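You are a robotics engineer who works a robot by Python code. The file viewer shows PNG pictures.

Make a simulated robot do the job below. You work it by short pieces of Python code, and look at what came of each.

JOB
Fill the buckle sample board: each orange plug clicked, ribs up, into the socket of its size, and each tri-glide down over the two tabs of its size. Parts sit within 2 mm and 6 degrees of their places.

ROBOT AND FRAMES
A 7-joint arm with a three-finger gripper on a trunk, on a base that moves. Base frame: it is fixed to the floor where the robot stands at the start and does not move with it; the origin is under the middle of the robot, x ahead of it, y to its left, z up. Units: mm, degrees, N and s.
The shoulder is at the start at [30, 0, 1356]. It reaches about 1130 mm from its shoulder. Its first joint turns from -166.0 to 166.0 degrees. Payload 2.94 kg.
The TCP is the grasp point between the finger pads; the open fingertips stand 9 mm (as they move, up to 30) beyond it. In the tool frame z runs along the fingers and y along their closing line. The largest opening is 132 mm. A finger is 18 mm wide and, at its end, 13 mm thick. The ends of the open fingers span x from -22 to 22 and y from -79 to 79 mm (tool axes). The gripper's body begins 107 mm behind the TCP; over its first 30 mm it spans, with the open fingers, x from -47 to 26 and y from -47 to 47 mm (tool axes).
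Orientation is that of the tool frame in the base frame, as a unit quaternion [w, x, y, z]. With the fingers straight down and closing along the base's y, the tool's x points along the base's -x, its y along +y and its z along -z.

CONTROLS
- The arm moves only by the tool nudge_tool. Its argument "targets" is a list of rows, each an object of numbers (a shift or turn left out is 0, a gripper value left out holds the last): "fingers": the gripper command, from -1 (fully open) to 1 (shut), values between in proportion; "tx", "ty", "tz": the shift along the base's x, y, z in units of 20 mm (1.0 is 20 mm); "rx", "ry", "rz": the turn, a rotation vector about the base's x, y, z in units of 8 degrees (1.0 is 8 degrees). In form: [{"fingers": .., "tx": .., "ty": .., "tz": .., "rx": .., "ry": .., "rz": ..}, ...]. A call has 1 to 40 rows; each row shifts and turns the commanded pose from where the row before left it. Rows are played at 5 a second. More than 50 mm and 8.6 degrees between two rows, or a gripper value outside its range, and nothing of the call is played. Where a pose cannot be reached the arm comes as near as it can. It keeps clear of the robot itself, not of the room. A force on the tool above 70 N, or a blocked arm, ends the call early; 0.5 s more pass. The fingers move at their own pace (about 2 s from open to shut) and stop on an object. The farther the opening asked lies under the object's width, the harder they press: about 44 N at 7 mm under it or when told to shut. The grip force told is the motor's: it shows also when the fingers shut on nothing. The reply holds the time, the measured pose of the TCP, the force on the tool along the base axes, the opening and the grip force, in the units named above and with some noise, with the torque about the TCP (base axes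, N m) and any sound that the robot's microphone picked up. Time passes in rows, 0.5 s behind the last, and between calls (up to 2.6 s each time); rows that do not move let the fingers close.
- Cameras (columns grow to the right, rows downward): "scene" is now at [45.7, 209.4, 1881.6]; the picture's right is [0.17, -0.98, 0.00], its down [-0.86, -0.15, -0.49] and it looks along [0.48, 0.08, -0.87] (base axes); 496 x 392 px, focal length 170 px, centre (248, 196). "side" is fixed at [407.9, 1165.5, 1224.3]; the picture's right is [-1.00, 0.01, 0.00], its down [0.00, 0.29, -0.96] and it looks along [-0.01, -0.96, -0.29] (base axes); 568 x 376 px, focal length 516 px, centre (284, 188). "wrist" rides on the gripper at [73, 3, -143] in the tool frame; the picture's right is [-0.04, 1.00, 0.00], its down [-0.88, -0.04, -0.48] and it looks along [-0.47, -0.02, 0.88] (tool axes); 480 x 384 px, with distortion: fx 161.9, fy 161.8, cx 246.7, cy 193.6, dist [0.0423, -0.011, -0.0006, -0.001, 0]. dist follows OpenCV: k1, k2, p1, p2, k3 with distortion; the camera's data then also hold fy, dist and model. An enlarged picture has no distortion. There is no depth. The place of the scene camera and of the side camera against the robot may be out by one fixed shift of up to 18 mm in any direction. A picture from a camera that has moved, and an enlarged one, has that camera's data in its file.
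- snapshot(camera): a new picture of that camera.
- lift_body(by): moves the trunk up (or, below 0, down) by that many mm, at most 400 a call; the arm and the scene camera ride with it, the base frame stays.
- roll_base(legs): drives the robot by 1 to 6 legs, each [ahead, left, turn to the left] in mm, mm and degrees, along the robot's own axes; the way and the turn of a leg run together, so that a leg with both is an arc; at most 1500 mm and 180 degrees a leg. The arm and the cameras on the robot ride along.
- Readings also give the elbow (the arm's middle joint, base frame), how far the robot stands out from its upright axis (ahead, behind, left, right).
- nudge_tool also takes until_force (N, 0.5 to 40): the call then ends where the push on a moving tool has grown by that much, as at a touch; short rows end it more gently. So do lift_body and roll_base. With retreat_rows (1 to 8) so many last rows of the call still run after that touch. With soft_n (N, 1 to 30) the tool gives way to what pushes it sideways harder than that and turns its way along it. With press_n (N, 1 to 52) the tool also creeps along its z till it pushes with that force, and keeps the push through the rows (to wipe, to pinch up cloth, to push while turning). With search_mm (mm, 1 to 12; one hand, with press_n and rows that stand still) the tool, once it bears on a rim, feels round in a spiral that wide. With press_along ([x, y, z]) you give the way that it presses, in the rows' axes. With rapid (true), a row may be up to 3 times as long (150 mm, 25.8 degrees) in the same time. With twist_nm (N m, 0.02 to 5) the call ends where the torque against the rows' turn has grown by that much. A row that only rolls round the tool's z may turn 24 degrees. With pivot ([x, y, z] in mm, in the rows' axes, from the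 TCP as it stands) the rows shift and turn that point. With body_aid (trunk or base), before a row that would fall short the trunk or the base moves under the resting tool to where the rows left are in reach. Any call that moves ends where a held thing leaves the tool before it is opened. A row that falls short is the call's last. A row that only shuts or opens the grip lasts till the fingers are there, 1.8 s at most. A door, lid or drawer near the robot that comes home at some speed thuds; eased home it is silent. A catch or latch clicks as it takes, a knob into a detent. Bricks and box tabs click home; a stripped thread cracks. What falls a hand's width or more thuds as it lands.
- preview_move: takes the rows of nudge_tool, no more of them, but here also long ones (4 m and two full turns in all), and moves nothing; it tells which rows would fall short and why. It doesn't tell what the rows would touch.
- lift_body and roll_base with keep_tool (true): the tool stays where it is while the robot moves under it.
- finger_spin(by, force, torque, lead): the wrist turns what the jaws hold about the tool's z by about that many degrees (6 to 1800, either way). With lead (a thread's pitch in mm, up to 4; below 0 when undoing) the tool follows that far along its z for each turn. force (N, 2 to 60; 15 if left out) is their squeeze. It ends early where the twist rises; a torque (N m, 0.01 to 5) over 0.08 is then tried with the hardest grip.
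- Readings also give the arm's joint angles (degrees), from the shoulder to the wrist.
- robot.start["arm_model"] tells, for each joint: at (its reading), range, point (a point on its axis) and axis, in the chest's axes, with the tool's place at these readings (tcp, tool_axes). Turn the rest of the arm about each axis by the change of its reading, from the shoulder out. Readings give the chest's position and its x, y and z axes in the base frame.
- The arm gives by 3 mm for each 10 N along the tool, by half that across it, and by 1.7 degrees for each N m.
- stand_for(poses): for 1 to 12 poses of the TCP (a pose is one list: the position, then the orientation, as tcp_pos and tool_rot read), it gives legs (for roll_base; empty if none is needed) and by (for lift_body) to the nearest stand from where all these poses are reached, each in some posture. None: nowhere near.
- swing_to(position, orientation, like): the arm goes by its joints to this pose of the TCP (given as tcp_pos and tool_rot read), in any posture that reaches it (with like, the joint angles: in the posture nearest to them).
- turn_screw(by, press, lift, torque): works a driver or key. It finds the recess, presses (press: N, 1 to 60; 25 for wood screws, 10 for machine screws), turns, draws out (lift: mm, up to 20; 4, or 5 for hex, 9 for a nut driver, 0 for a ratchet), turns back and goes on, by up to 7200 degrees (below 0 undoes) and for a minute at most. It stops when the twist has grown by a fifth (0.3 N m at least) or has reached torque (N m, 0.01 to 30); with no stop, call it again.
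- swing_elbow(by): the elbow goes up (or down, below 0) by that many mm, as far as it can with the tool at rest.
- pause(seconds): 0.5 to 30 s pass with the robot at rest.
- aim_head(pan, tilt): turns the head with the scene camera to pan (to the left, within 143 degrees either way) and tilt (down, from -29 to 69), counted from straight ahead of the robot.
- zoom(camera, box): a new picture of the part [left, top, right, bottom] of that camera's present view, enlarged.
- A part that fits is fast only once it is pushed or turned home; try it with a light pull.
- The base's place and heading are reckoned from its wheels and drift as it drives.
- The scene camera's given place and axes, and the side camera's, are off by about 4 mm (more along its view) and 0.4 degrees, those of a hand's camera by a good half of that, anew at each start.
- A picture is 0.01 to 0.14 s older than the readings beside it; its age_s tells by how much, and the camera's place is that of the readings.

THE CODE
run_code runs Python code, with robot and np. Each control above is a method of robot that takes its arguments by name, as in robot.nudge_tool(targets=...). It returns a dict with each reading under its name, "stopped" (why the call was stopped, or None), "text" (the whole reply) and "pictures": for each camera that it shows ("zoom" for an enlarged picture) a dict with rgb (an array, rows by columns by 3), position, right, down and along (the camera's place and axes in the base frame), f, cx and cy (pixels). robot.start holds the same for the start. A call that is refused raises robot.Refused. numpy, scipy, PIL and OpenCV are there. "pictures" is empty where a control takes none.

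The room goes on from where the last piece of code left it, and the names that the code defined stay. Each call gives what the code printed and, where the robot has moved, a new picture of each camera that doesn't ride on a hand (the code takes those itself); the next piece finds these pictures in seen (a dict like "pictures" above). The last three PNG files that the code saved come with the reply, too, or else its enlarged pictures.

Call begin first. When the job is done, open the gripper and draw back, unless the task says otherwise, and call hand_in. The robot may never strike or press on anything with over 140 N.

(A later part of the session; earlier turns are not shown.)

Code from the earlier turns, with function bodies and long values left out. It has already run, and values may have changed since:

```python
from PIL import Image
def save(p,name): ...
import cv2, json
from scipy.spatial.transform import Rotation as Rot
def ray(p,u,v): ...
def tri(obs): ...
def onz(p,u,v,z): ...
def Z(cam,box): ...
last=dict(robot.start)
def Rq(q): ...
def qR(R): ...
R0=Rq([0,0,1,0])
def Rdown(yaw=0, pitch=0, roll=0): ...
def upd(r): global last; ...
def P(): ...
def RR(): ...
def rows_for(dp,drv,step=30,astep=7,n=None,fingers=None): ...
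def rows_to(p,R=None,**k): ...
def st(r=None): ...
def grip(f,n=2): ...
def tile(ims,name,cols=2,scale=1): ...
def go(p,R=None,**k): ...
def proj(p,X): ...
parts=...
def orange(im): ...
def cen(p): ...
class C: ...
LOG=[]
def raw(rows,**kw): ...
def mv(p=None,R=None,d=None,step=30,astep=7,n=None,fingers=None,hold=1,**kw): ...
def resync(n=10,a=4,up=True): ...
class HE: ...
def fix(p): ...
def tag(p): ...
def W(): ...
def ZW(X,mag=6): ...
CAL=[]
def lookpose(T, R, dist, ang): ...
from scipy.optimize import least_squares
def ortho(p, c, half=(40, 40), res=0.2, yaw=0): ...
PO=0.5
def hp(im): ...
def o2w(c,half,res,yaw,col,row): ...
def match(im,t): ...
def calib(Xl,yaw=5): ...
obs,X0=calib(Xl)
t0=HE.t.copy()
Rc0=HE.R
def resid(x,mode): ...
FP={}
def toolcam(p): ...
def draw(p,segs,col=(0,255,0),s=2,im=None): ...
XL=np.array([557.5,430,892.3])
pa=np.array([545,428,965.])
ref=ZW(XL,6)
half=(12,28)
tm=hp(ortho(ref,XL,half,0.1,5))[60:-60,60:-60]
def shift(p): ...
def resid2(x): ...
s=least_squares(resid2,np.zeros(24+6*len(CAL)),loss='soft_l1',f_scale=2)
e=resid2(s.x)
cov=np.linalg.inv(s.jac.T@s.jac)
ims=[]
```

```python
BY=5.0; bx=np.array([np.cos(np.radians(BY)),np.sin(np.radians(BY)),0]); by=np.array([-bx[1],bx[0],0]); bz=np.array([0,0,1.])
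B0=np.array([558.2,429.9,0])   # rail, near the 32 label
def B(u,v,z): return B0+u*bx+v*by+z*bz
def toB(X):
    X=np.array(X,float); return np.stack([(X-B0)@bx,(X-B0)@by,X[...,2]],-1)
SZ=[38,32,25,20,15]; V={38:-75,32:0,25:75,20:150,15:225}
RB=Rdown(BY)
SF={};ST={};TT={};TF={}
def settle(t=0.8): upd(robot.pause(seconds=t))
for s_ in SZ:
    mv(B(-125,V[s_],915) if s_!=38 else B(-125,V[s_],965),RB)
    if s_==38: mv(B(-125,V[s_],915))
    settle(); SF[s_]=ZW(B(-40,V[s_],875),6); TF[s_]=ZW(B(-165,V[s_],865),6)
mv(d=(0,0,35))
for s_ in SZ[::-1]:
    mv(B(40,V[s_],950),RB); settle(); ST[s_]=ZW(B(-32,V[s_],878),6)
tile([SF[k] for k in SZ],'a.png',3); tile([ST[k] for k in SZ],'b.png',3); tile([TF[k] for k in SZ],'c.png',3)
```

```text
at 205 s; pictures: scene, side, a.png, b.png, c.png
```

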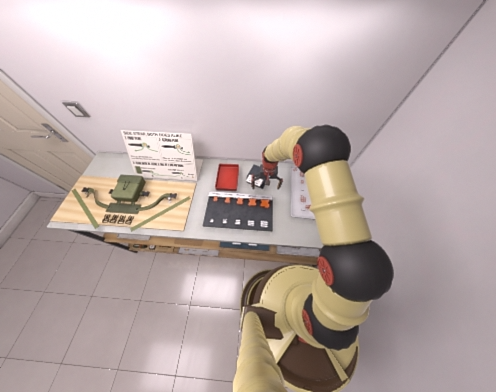

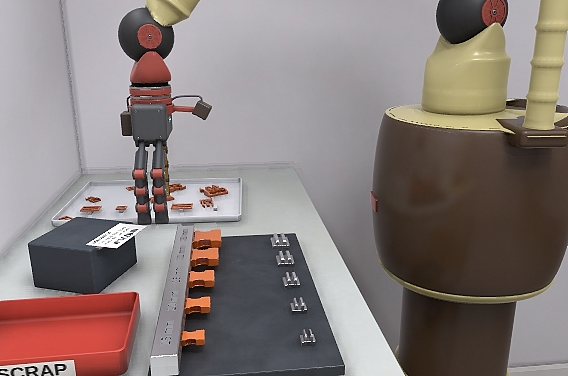

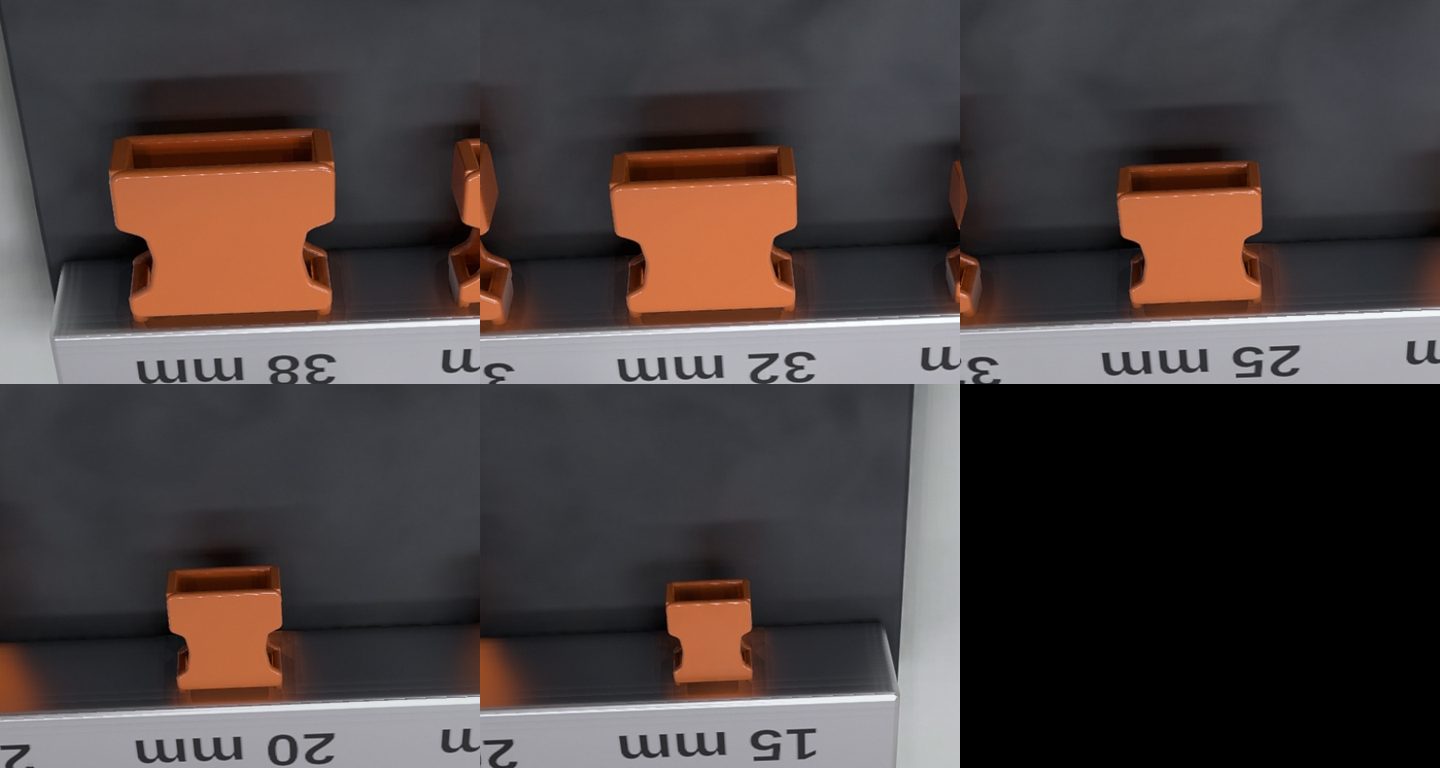

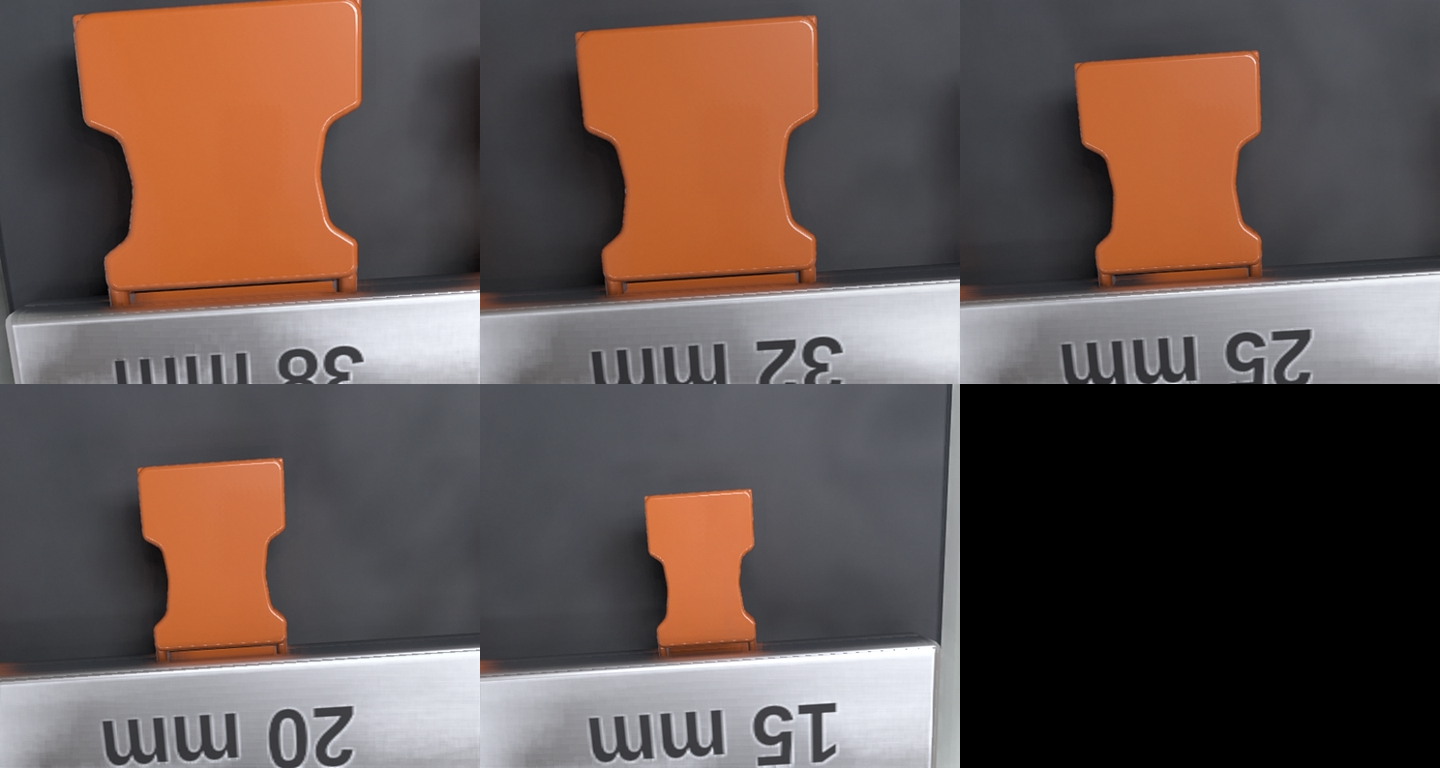

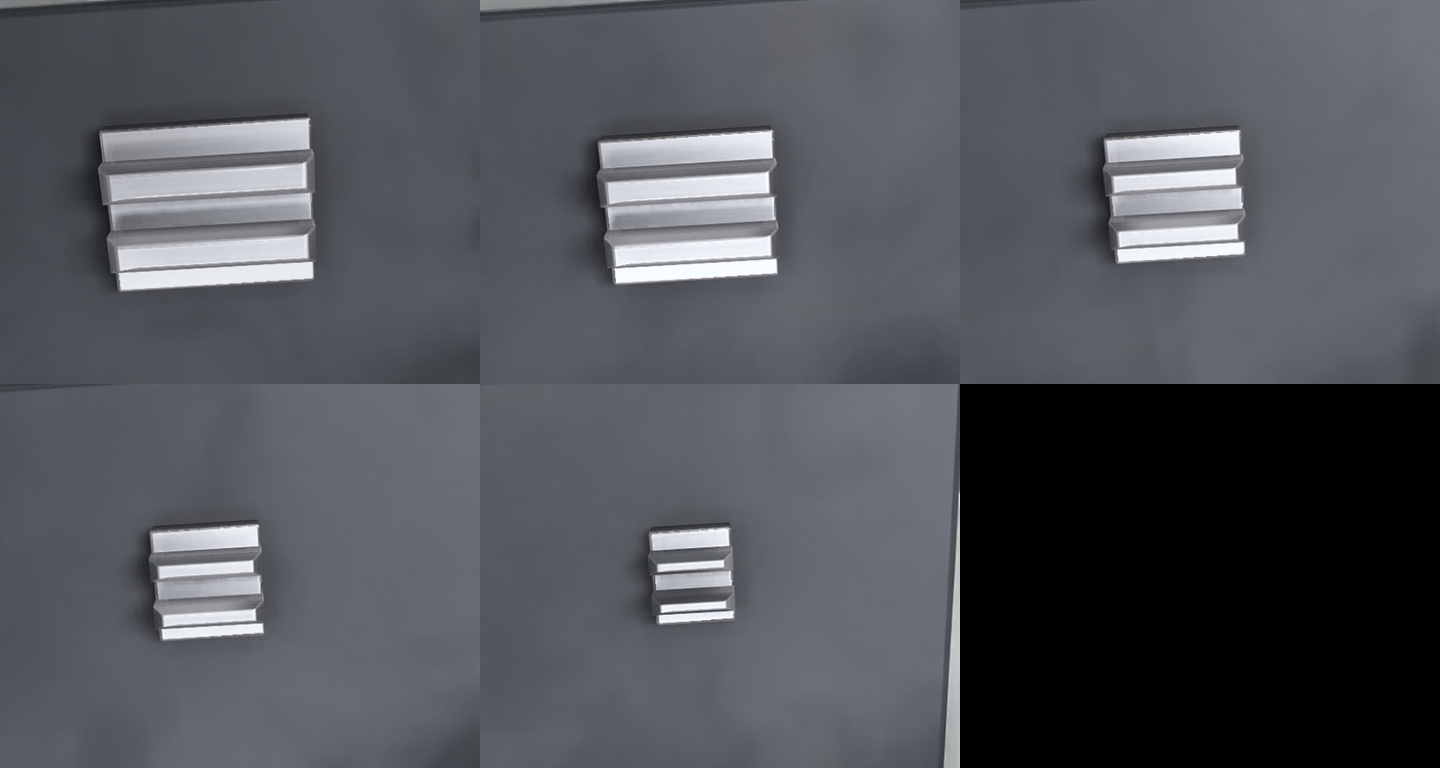

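```python
def T_(k,u,v,cols=3): return (u-480*(k%cols),v-384*(k//cols))
sf={38:[(109,174),(335,164),(114,140),(331,129)],32:[(610,186),(797,177),(614,155),(794,146)],25:[(1117,197),(1262,190),(1120,167),(1260,161)],20:[(167,595),(281,590),(169,571),(279,566)],15:[(666,603),(750,599),(668,583),(749,579)]}
stp={38:[(73,16),(361,-3)],32:[(575,33),(816,15)],25:[(1075,64),(1258,51)],20:[(137,468),(283,458)],15:[(644,496),(751,489)]}
for k,s_ in enumerate(SZ):
    c=[tri([(SF[s_],*T_(k,*sf[s_][j])),(ST[s_],*T_(k,*stp[s_][j]))]) for j in range(2)]
    cb=[toB(x[0]) for x in c]
    u=(cb[0][0]+cb[1][0])/2
    low=[]
    for j in (2,3):
        o,d=ray(SF[s_],*T_(k,*sf[s_][j])); t=(u-toB(o)[0])/(d@bx); low.append(toB(o+t*d))
    print(s_,cb,c[0][1],'w',round(cb[1][1]-cb[0][1],1),'vc',round((cb[1][1]+cb[0][1])/2,1),'low',low)
def ZS(X,mag=6): return ZW0(X,mag)
SIDE=robot.snapshot(camera='side')['pictures']['side']; SOFF=np.zeros(3)
def ZS(X,mag=6):
    q=dict(SIDE); q['position']=np.array(SIDE['position'])+SOFF
    u,v=proj(q,X)[0]; bw,bh=568/mag/2,376/mag/2
    u=min(max(u,bw),568-bw);v=min(max(v,bh),376-bh)
    p=dict(Z('side',[u-bw,v-bh,u+bw,v+bh])); p['position']=np.array(p['position'])+SOFF; return p
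print(SIDE['position'])
mv(B(-60,-75,1000))
SS={s_:ZS(B(-40,V[s_],875)) for s_ in SZ}; TS={s_:ZS(B(-165,V[s_],865)) for s_ in SZ}
tile([SS[k] for k in SZ],'a.png',3); tile([TS[k] for k in SZ],'b.png',3)
```

```text
38 [array([ -60.01, -103.03,  890.22]), array([-60.55, -53.31, 889.99])] [0.6, 0.6] w 49.7 vc -78.2 low [array([ -60.28, -103.58,  878.65]), array([-60.28, -53.19, 877.19])]
32 [array([-57.29, -23.95, 891.29]), array([-58.07,  17.49, 891.19])] [0.16, 0.16] w 41.4 vc -3.2 low [array([-57.68, -23.96, 881.1 ]), array([-57.68,  17.64, 879.94])]
25 [array([-52.72,  55.28, 890.13]), array([-53.35,  87.63, 889.86])] [1.22, 1.22] w 32.3 vc 71.5 low [array([-53.04,  56.68, 880.06]), array([-53.04,  89.44, 879.5 ])]
20 [array([-49.53, 133.16, 891.17]), array([-49.94, 158.86, 891.09])] [0.44, 0.44] w 25.7 vc 146.0 low [array([-49.74, 133.72, 883.32]), array([-49.74, 159.31, 882.78])]
15 [array([-45.19, 212.29, 889.22]), array([-45.46, 231.54, 889.02])] [0.3, 0.3] w 19.3 vc 221.9 low [array([-45.33, 212.88, 882.65]), array([-45.33, 231.95, 882.14])]
[ 407.9 1165.5 1224.3]
at 207 s; pictures: scene, side, a.png, b.png
```

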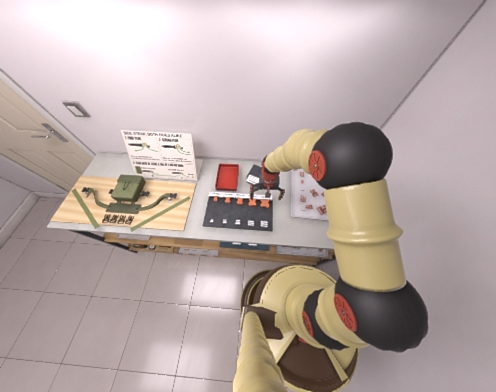

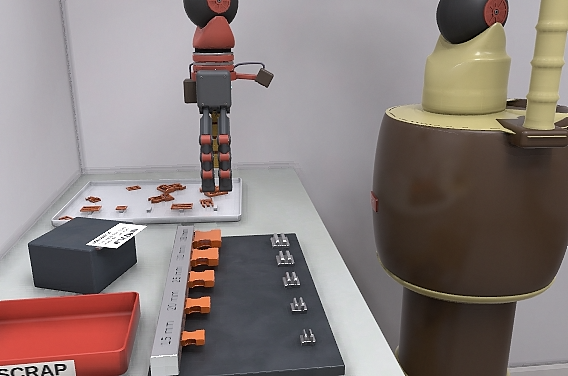

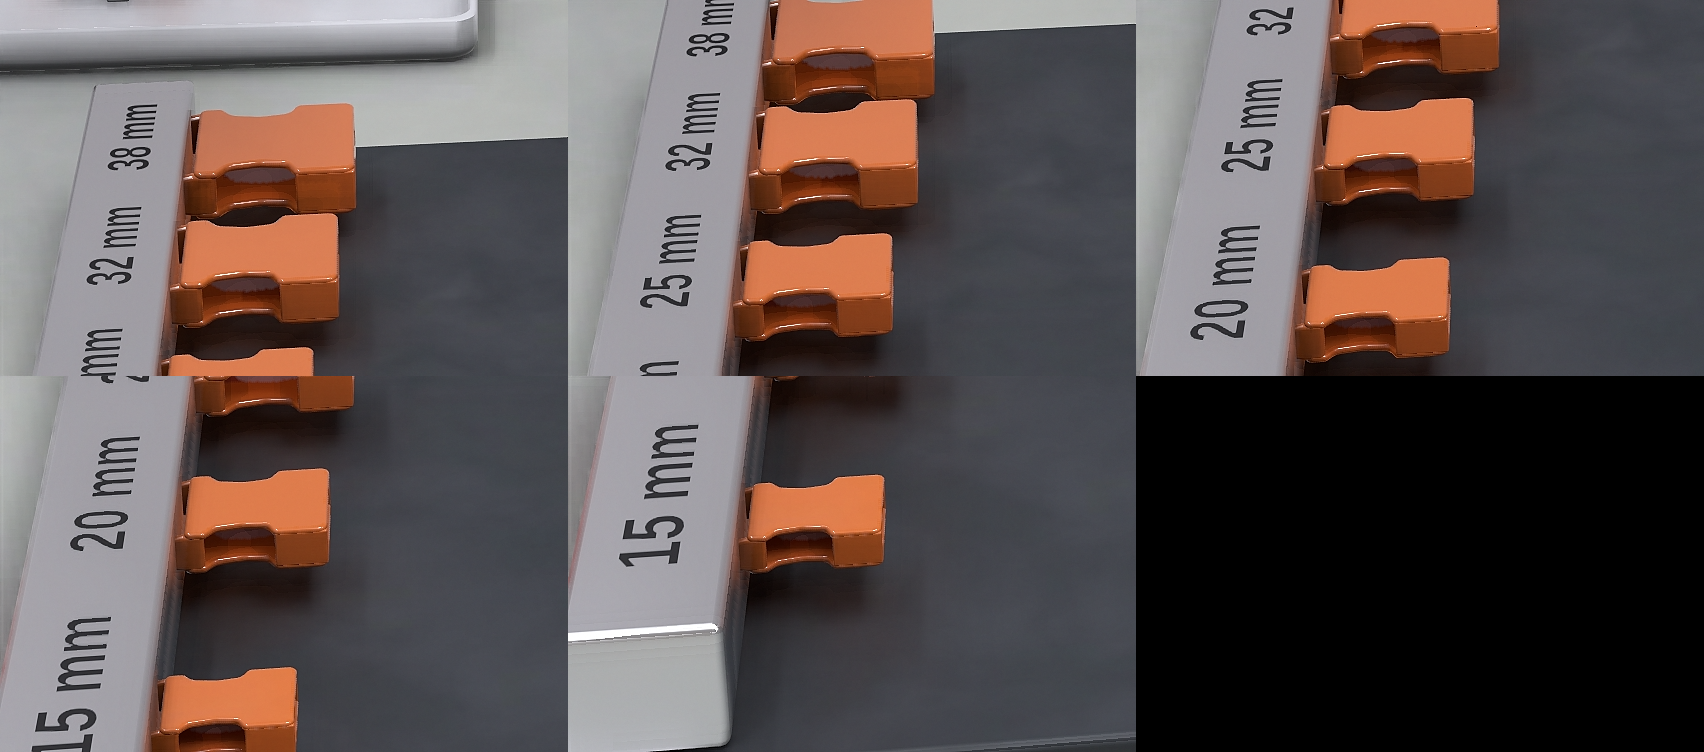

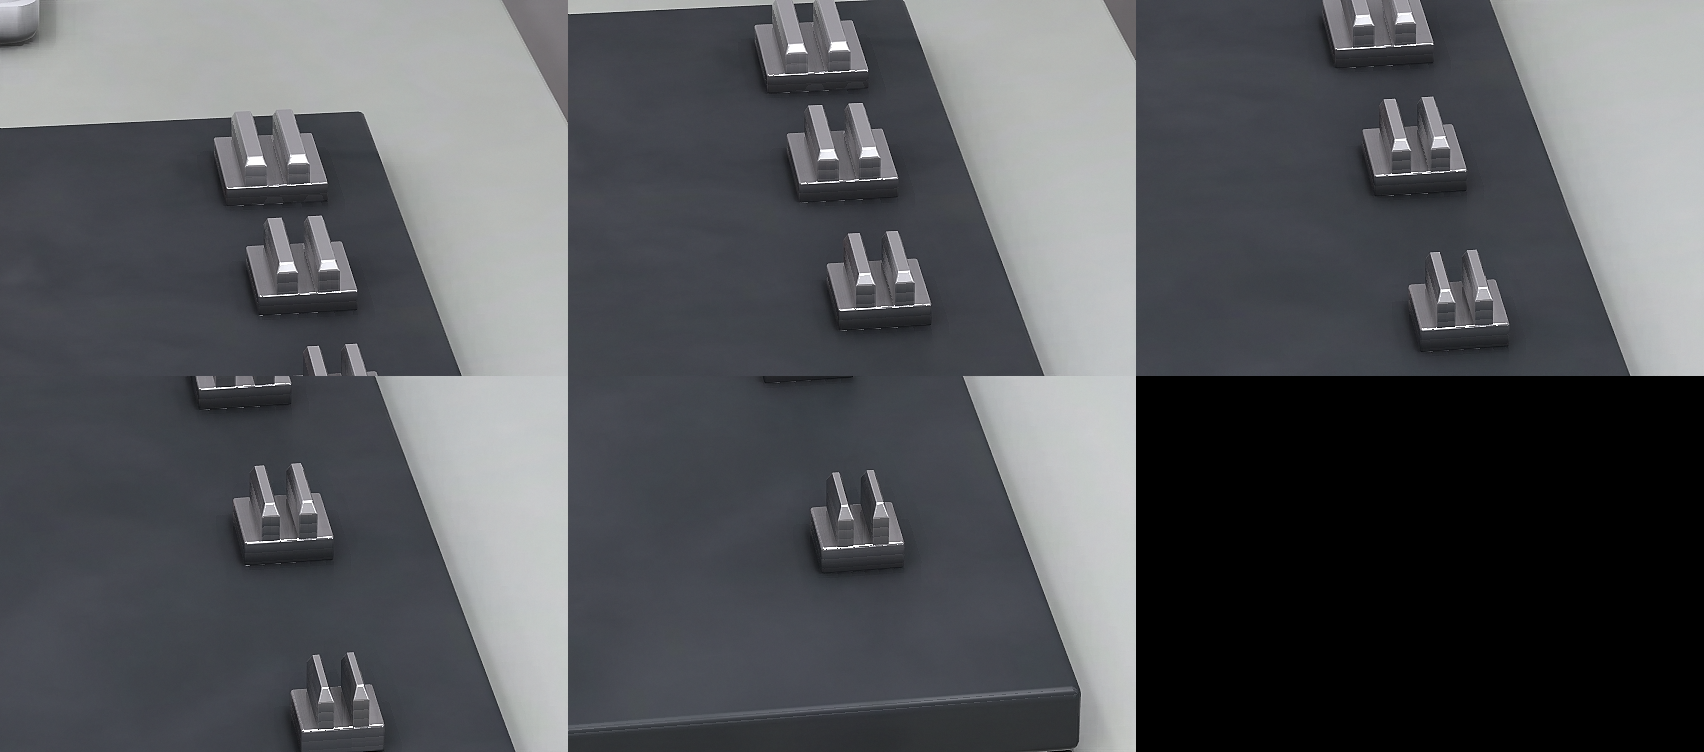

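```python
VC={38:-78.2,32:-3.2,25:71.8,20:146.8,15:221.8}; UM={38:-60.3,32:-57.6,25:-53.0,20:-49.6,15:-45.4}
mv([560,200,1000],R0)
order=['p20','p38','p32','p25','t38','t15','t25','p15','t32','t20']
PT={};PF={}
for k in order:
    X=parts[k].copy(); X[2]=856
    if k[0]=='t' and k!='t38' or k=='p15': X[0]-=10
    xx=min(X[0]+60,815)
    mv([xx,X[1],915],R0); settle(); PT[k]=ZW(X,4.2 if k in('p38','p32') else 5.5)
    mv([xx-130,X[1],915],R0); settle(); PF[k]=ZW(X,4.2 if k in('p38','p32') else 6)
tile([PT[k] for k in order],'a.png',4); tile([PF[k] for k in order],'b.png',4)
```

```text
at 264 s; pictures: scene, side, a.png, b.png
```

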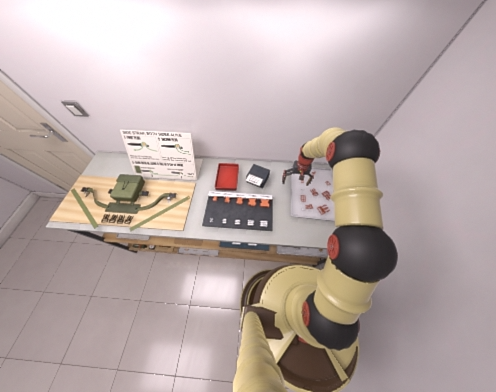

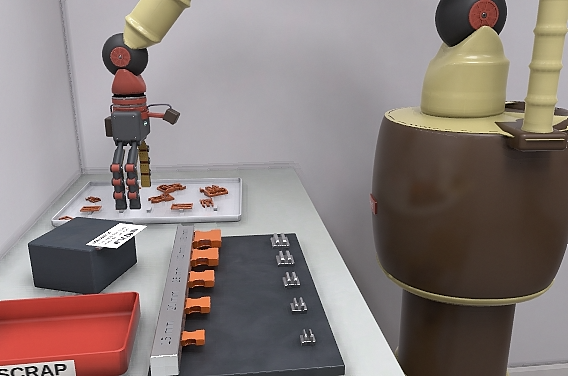

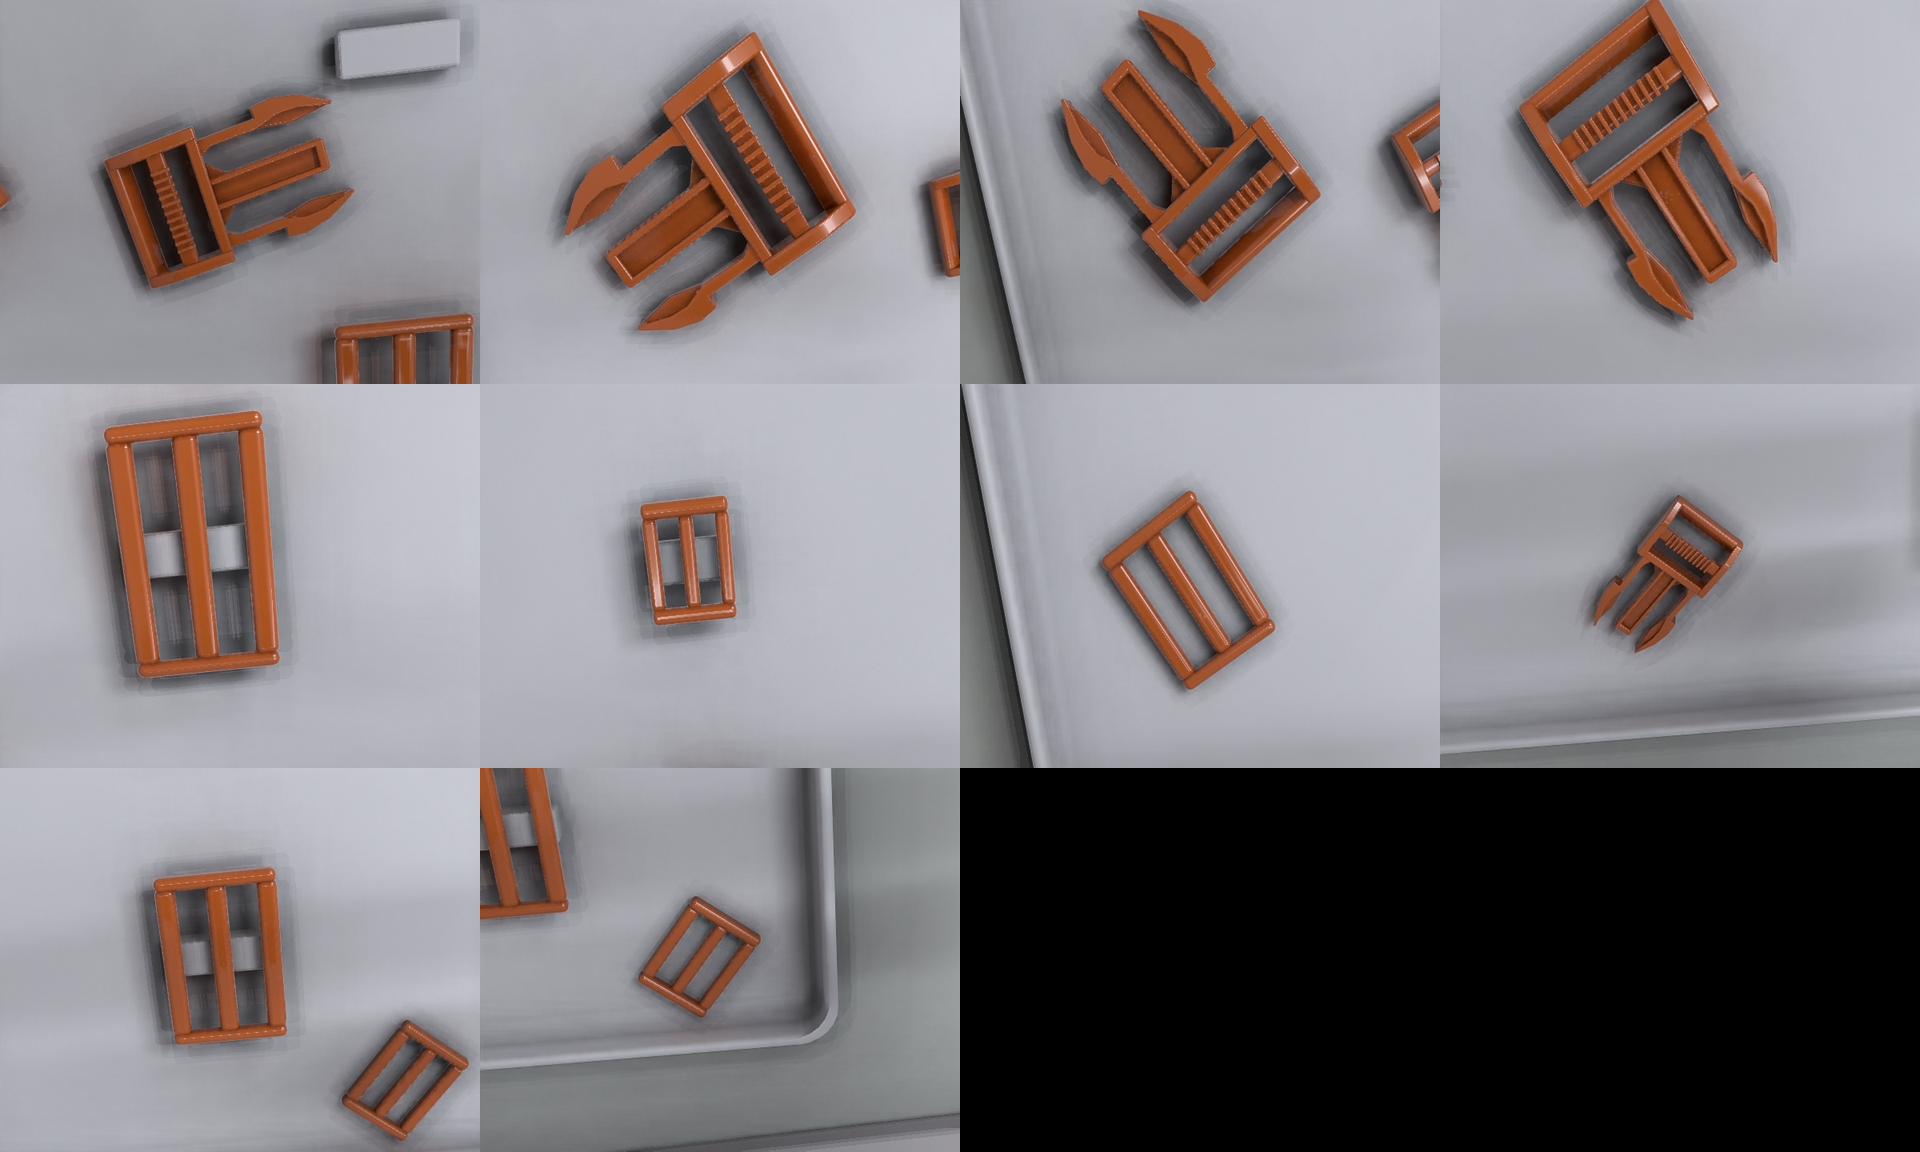

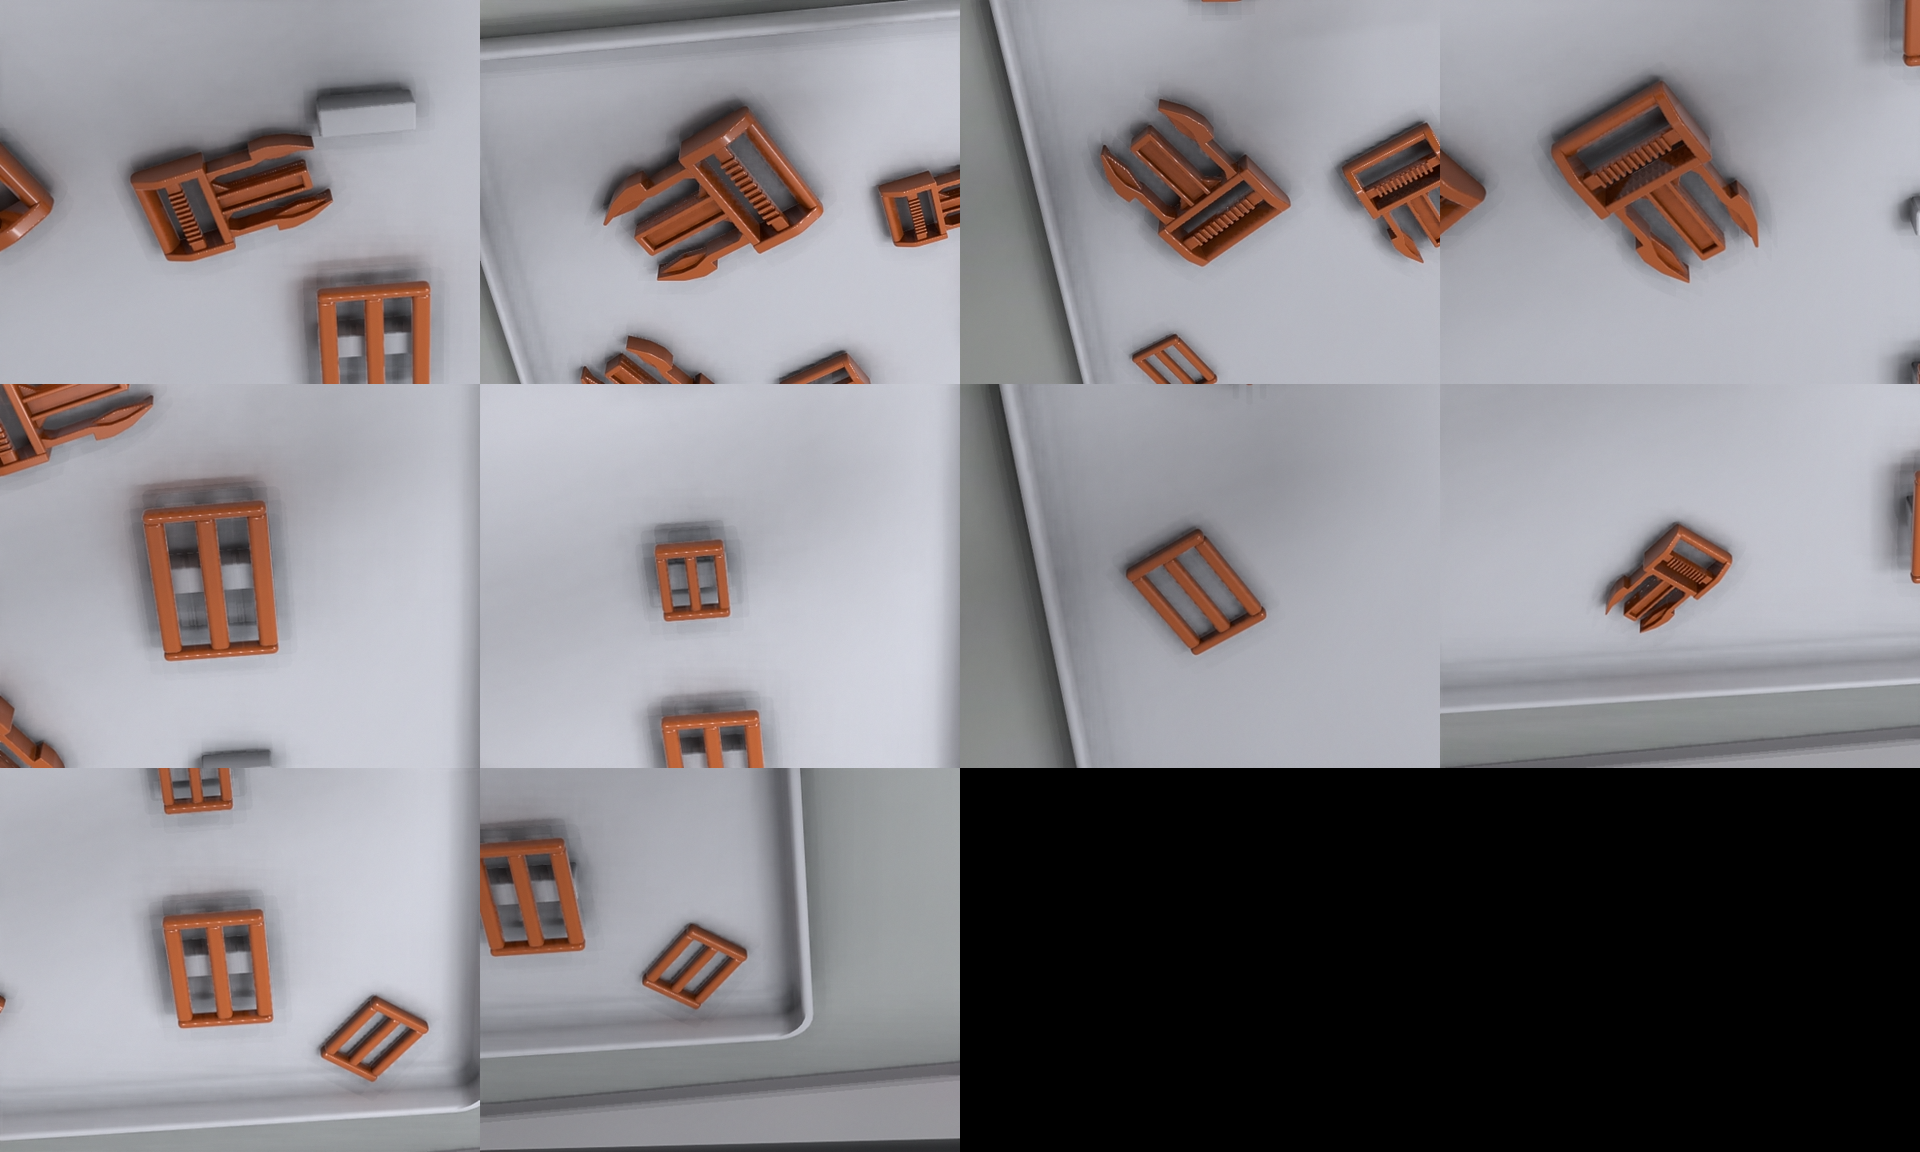

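```python
ct={ # frame rear a, rear b, front a, front b, tip a, tip b   (top view ; front view)
'p20':([(105,160),(152,289),(191,128),(234,259),(331,101),(354,190)],[(131,181),(170,261),(203,166),(236,246),(313,145),(333,198)]),
'p38':([(754,32),(856,211),(663,106),(771,275),(566,236),(638,329)],[(747,111),(823,209),(681,155),(758,255),(605,224),(657,279)]),
'p32':([(1321,194),(1204,302),(1262,116),(1142,235),(1139,10),(1063,98)],[(1291,203),(1202,266),(1250,171),(1160,234),(1159,105),(1102,150)]),
'p25':([(1520,108),(1657,0),(1588,205),(1718,104),(1692,320),(1776,263)],[(1552,150),(1662,84),(1603,219),(1712,162),(1689,282),(1757,247)]),
'p15':([(1678,496),(1743,543),(1637,551),(1702,598),(1595,626),(1636,653)],[(1678,525),(1732,558),(1644,563),(1697,600),(1607,615),(1641,632)]),
't38':([(107,433),(259,415),(141,673),(276,659)],[(145,516),(263,506),(166,657),(276,650)]),
't15':([(642,510),(725,500),(656,620),(734,611)],[(656,550),(722,545),(665,618),(729,613)]),
't25':([(1105,564),(1192,494),(1188,686),(1273,626)],[(1128,574),(1199,533),(1194,652),(1264,615)]),
't32':([(157,883),(273,872),(177,1040),(284,1031)],[(165,921),(261,914),(180,1024),(271,1019)]),
't20':([(694,900),(758,939),(641,979),(703,1014)],[(690,928),(745,955),(645,980),(697,1005)])}
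GEO={}
for k,(a,b) in ct.items():
    i=order.index(k)
    Xs=[tri([(PT[k],*T_(i,*p,4)),(PF[k],*T_(i,*q,4))]) for p,q in zip(a,b)]
    X=np.array([x[0] for x in Xs]); GEO[k]=X
    if k[0]=='p':
        r_,f_,t_=X[:2].mean(0),X[2:4].mean(0),X[4:].mean(0); d=t_-r_
        print(k,'rear',r_,'front',f_,'tip',t_,'yaw %.1f'%np.degrees(np.arctan2(d[1],d[0])),'W %.1f %.1f tipW %.1f frameL %.1f prongL %.1f'%(np.linalg.norm((X[0]-X[1])[:2]),np.linalg.norm((X[2]-X[3])[:2]),np.linalg.norm((X[4]-X[5])[:2]),np.linalg.norm((f_-r_)[:2]),np.linalg.norm((t_-f_)[:2])))
    else:
        d=X[2:].mean(0)-X[:2].mean(0)
        print(k,'c',X.mean(0),'long axis yaw %.1f'%np.degrees(np.arctan2(d[1],d[0])),'L %.1f W %.1f'%(np.linalg.norm(d[:2]),np.linalg.norm((X[0]-X[1])[:2])))
mv([760,50,1010]); settle(); wt=tag(Z('wrist',[130,20,360,230]))
im=ortho(wt,[690,50,857],(230,190),0.4)
for x in range(480,920,20):
    r_=int((690+230-x)/0.4); cv2.line(im,(0,r_),(12,r_),(0,0,255),1); cv2.putText(im,str(x),(14,r_+4),0,0.4,(0,0,255),1)
for y in range(-120,240,20):
    c_=int((50+190-y)/0.4); cv2.line(im,(c_,0),(c_,12),(0,0,255),1); cv2.putText(im,str(y),(c_-12,24),0,0.4,(0,0,255),1)
Image.fromarray(im).save('a.png')
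```

```text
p20 rear [568.11  60.35 859.68] front [562.81  78.12 861.44] tip [555.11 104.24 858.84] yaw 106.5 W 26.4 25.7 tipW 17.0 frameL 18.5 prongL 27.2
p38 rear [540.99  23.68 858.79] front [555.63   0.25 863.67] tip [577.85 -33.69 860.33] yaw -57.3 W 49.6 49.0 tipW 31.4 frameL 27.6 prongL 40.6
p32 rear [681.29 -14.45 861.98] front [662.3  -29.8  867.39] tip [634.51 -53.2  861.59] yaw -140.4 W 41.9 41.2 tipW 26.8 frameL 24.4 prongL 36.3
p25 rear [646.62  35.35 858.87] front [664.27  46.76 864.95] tip [691.34  62.67 860.75] yaw 31.4 W 32.3 31.6 tipW 21.0 frameL 21.0 prongL 31.4
p15 rear [811.18  60.01 856.86] front [823.82  49.78 859.24] tip [841.32  35.49 858.47] yaw -39.1 W 19.1 18.8 tipW 12.8 frameL 16.3 prongL 22.6
t38 c [608.86 117.33 866.51] long axis yaw 2.9 L 42.8 W 27.8
t15 c [737.15 125.07 862.28] long axis yaw 3.1 L 20.2 W 16.2
t25 c [756.59 -42.35 858.83] long axis yaw 32.4 L 29.4 W 21.8
t32 c [803.06 128.83 861.41] long axis yaw 2.9 L 36.9 W 25.5
t20 c [834.53 171.83 860.  ] long axis yaw -34.7 L 25.2 W 18.4
at 266 s; pictures: scene, side, a.png
```

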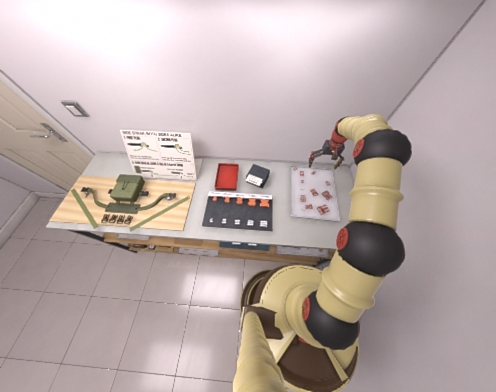

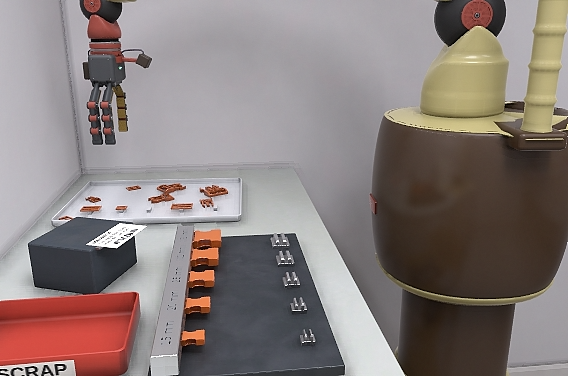

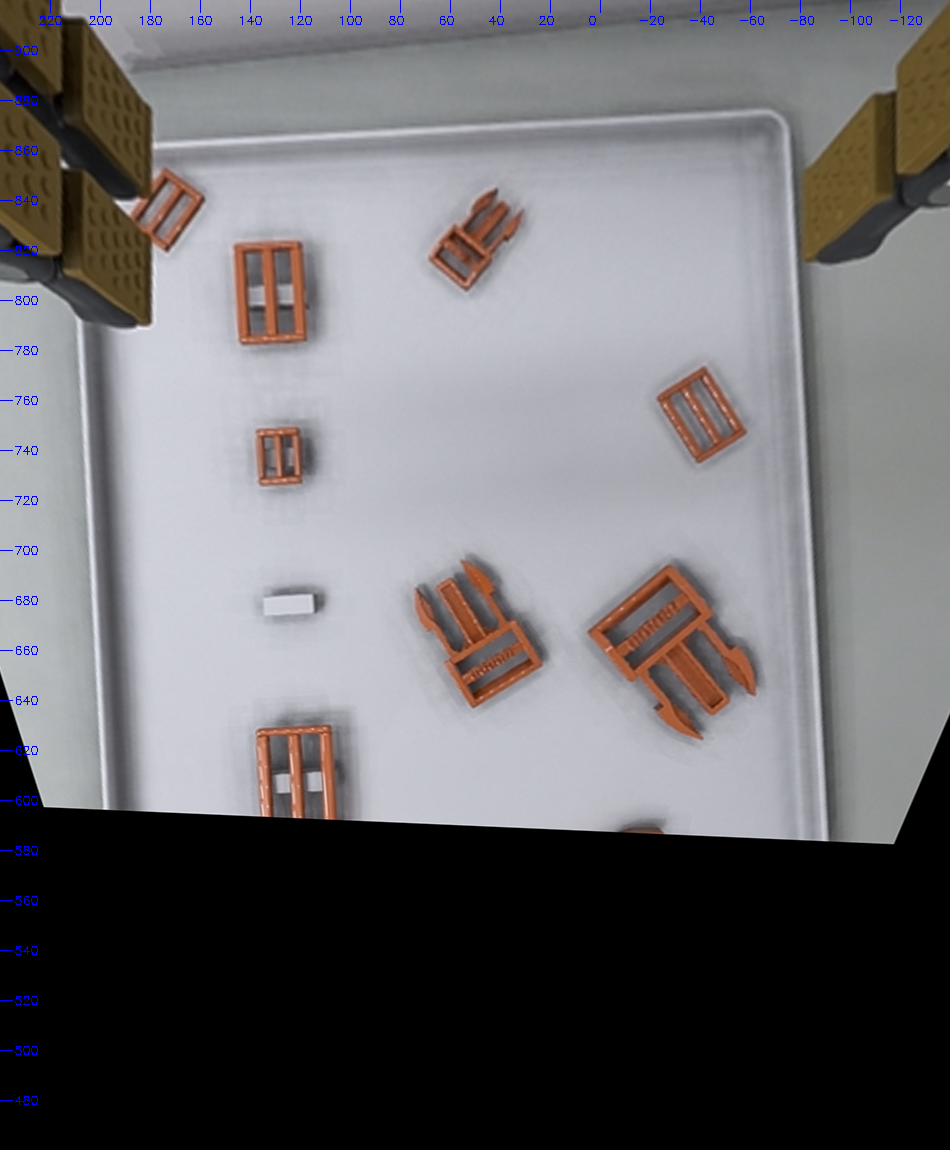

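```python
def F(): return np.array(last['wrist_force'],float)
def gw(wd,n=3): return grip(float(np.clip(1-wd/66,-1,1)),n)
def fmean():
    upd(robot.pause(seconds=0.6)); return F()
def touch(dirv,maxd,Fth=3,step=0.7,verbose=True):
    dirv=np.array(dirv,float); f0=fmean(); s_=0; L=[]
    while s_<maxd-1e-6:
        ds=min(step,maxd-s_); r=mv(d=dirv*ds,hold=3); s_+=ds
        f=F()-f0; L.append((C.p.copy(),P(),f))
        if -f@dirv>Fth or np.linalg.norm(f)>3*Fth+3 or r['stopped']: break
    if verbose:
        for a in L[-4:]: print('  cmd',a[0],'read',a[1],'F',a[2])
    return L
gw(55); mv([750,40,900],R0); settle()
for wd in (55,30,5):
    gw(wd); mv([750,40,890]); print(wd,last['width']); L=touch((0,0,-1),14,5)
    if wd==30: a=ZS(C.p+[0,0,-25]); b=ZW(C.p+[0,0,-28],4)
    mv(d=(0,0,8))
tile([a,b],'a.png',2,1.5)
```

```text
55 54.9
  cmd [750.   40.  884.4] read [750.8  39.7 884.7] F [ 0.  -1.   0.4]
  cmd [750.   40.  883.7] read [750.9  39.7 884.4] F [-0.3 -0.2  1.8]
  cmd [750.  40. 883.] read [751.   39.7 884.4] F [-1.5  0.   3.1]
  cmd [750.   40.  882.3] read [751.   39.7 884.4] F [-1.9 -0.5  5.3]
30 29.6
  cmd [750.  40. 883.] read [752.   39.2 884.3] F [-1.   0.   2.3]
  cmd [750.   40.  882.3] read [752.   39.2 884.3] F [-1.8  0.6  2.9]
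  cmd [750.   40.  881.6] read [752.1  39.2 884.3] F [-1.5  0.2  4. ]
  cmd [750.   40.  880.9] read [752.1  39.1 884.3] F [-3.3  0.9  6.9]
5 5.3
  cmd [750.   40.  880.9] read [751.   37.8 880.5] F [0.7 0.4 2.8]
  cmd [750.   40.  880.2] read [751.   39.5 880.9] F [-1.2  0.5  3.8]
  cmd [750.   40.  879.5] read [751.   39.5 880.9] F [-0.9  1.9  5. ]
  cmd [750.   40.  878.8] read [751.   39.5 880.9] F [-2.   0.7  8. ]
at 316 s; pictures: scene, side, a.png
```

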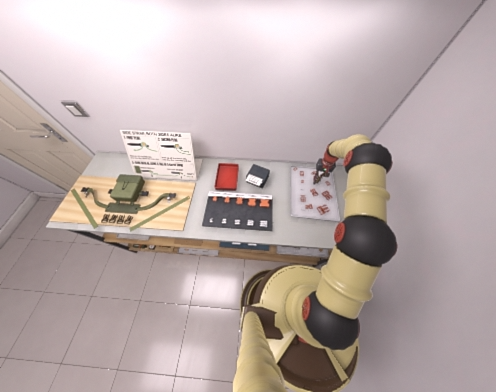

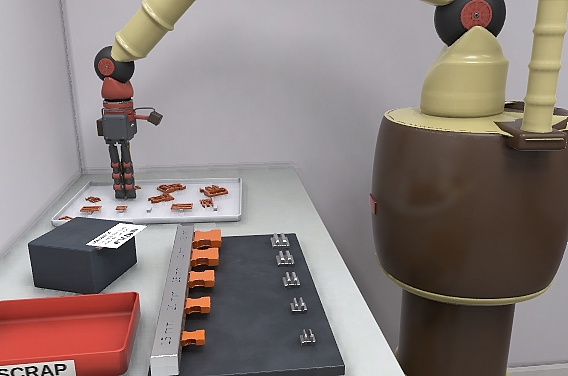

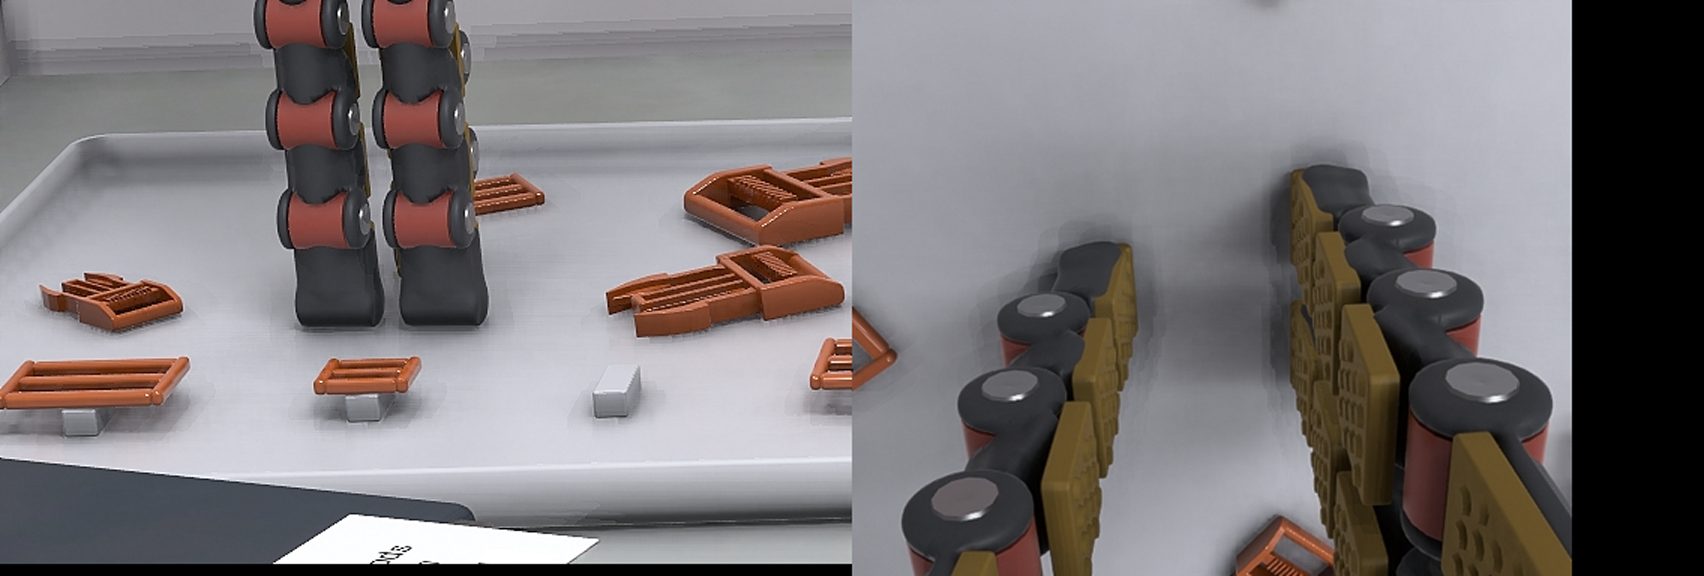

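```python
FLOOR=854.2
def ext(wd): return 30-58.7+np.sqrt(58.7**2-((wd-42)/2)**2)
def tortho(p,zt,a=(-30,70),b=35,res=0.1):
    # plane at tool z=zt ; picture up = ahead (-x tool), left = +y tool
    q=toolcam(p); A=a[1]-(np.arange(int(round((a[1]-a[0])/res)))+.5)*res; Bv=b-(np.arange(int(round(2*b/res)))+.5)*res
    AA,BB=np.meshgrid(A,Bv,indexing='ij'); X=np.stack([-AA,BB,np.full(AA.shape,zt)],-1)
    uv=(proj(q,X.reshape(-1,3)).reshape(AA.shape+(2,))-PO).astype(np.float32)
    return cv2.remap(p['rgb'],uv[...,0],uv[...,1],cv2.INTER_CUBIC)
def tview(p,zt,a=(-30,70),b=35,res=0.1,wd=None):
    im=tortho(p,zt,a,b,res); ov=im.copy()
    px=lambda A,Bv:(int(round((b-Bv)/res-.5)),int(round((a[1]-A)/res-.5)))
    for A in range(int(np.ceil(a[0]/5))*5,int(a[1])+1,5):
        cv2.line(ov,px(A,b),px(A,-b),(0,255,255) if A==0 else (0,120,255),1)
    for Bv in range(-int(b//5)*5,int(b)+1,5):
        cv2.line(ov,px(a[0],Bv),px(a[1],Bv),(0,255,255) if Bv==0 else (0,120,255),1)
    im=cv2.addWeighted(im,0.6,ov,0.4,0)
    for A in range(int(np.ceil(a[0]/10))*10,int(a[1])+1,10): cv2.putText(im,str(A),(2,px(A,0)[1]-2),0,0.45,(255,255,0),1)
    for Bv in range(-int(b//10)*10,int(b)+1,10): cv2.putText(im,str(Bv),(px(0,Bv)[0]+2,14),0,0.45,(255,255,0),1)
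    if wd is not None:
        for x0,x1,s_ in[(-9,9,-1),(4,22,1),(-22,-4,1)]:
            cv2.rectangle(im,px(x0,s_*wd/2),px(x1,s_*(wd/2+13)),(0,255,0),1)
    return im
def ZT(xt,mag): return ZW(C.p+C.R.apply(xt),mag)
def yawC(): return float((C.R*R0.inv()).as_euler('zyx',degrees=True)[0])
def tmv(ahead=0,left=0,up=0,dyaw=0,**k):
    d=C.R.apply([-ahead,left,0]); d[2]=0
    return mv(C.p+d+[0,0,up],Rot.from_euler('z',dyaw,degrees=True)*C.R,**k)
def pl(k):
    X=GEO[k]; r_,f_,t_=X[:2].mean(0),X[2:4].mean(0),X[4:].mean(0); d=(t_-r_)*[1,1,0]; d/=np.linalg.norm(d)
    return r_*[1,1,0],d,np.degrees(np.arctan2(d[1],d[0]))
mv(d=(0,0,40)); gw(60)
r_,d,yw=pl('p38')
mv(r_+7*d+[0,0,930],Rdown(yw)); mv(r_+7*d+[0,0,904],step=15); settle()
p=ZT([-15,0,40],3.5); Image.fromarray(tview(p,C.p[2]-862,(-35,70),50,0.12,60)).save('a.png'); st()
```

```text
t 324.2 pos [547.0, 18.8, 903.7] eul [  0.05  -0.1  -56.87] F [-0.5, 0.3, 0.2] T [0.0, 0.02, 0.0] w 59.3 g 0.0 stop None
at 324 s; pictures: scene, side, a.png
```

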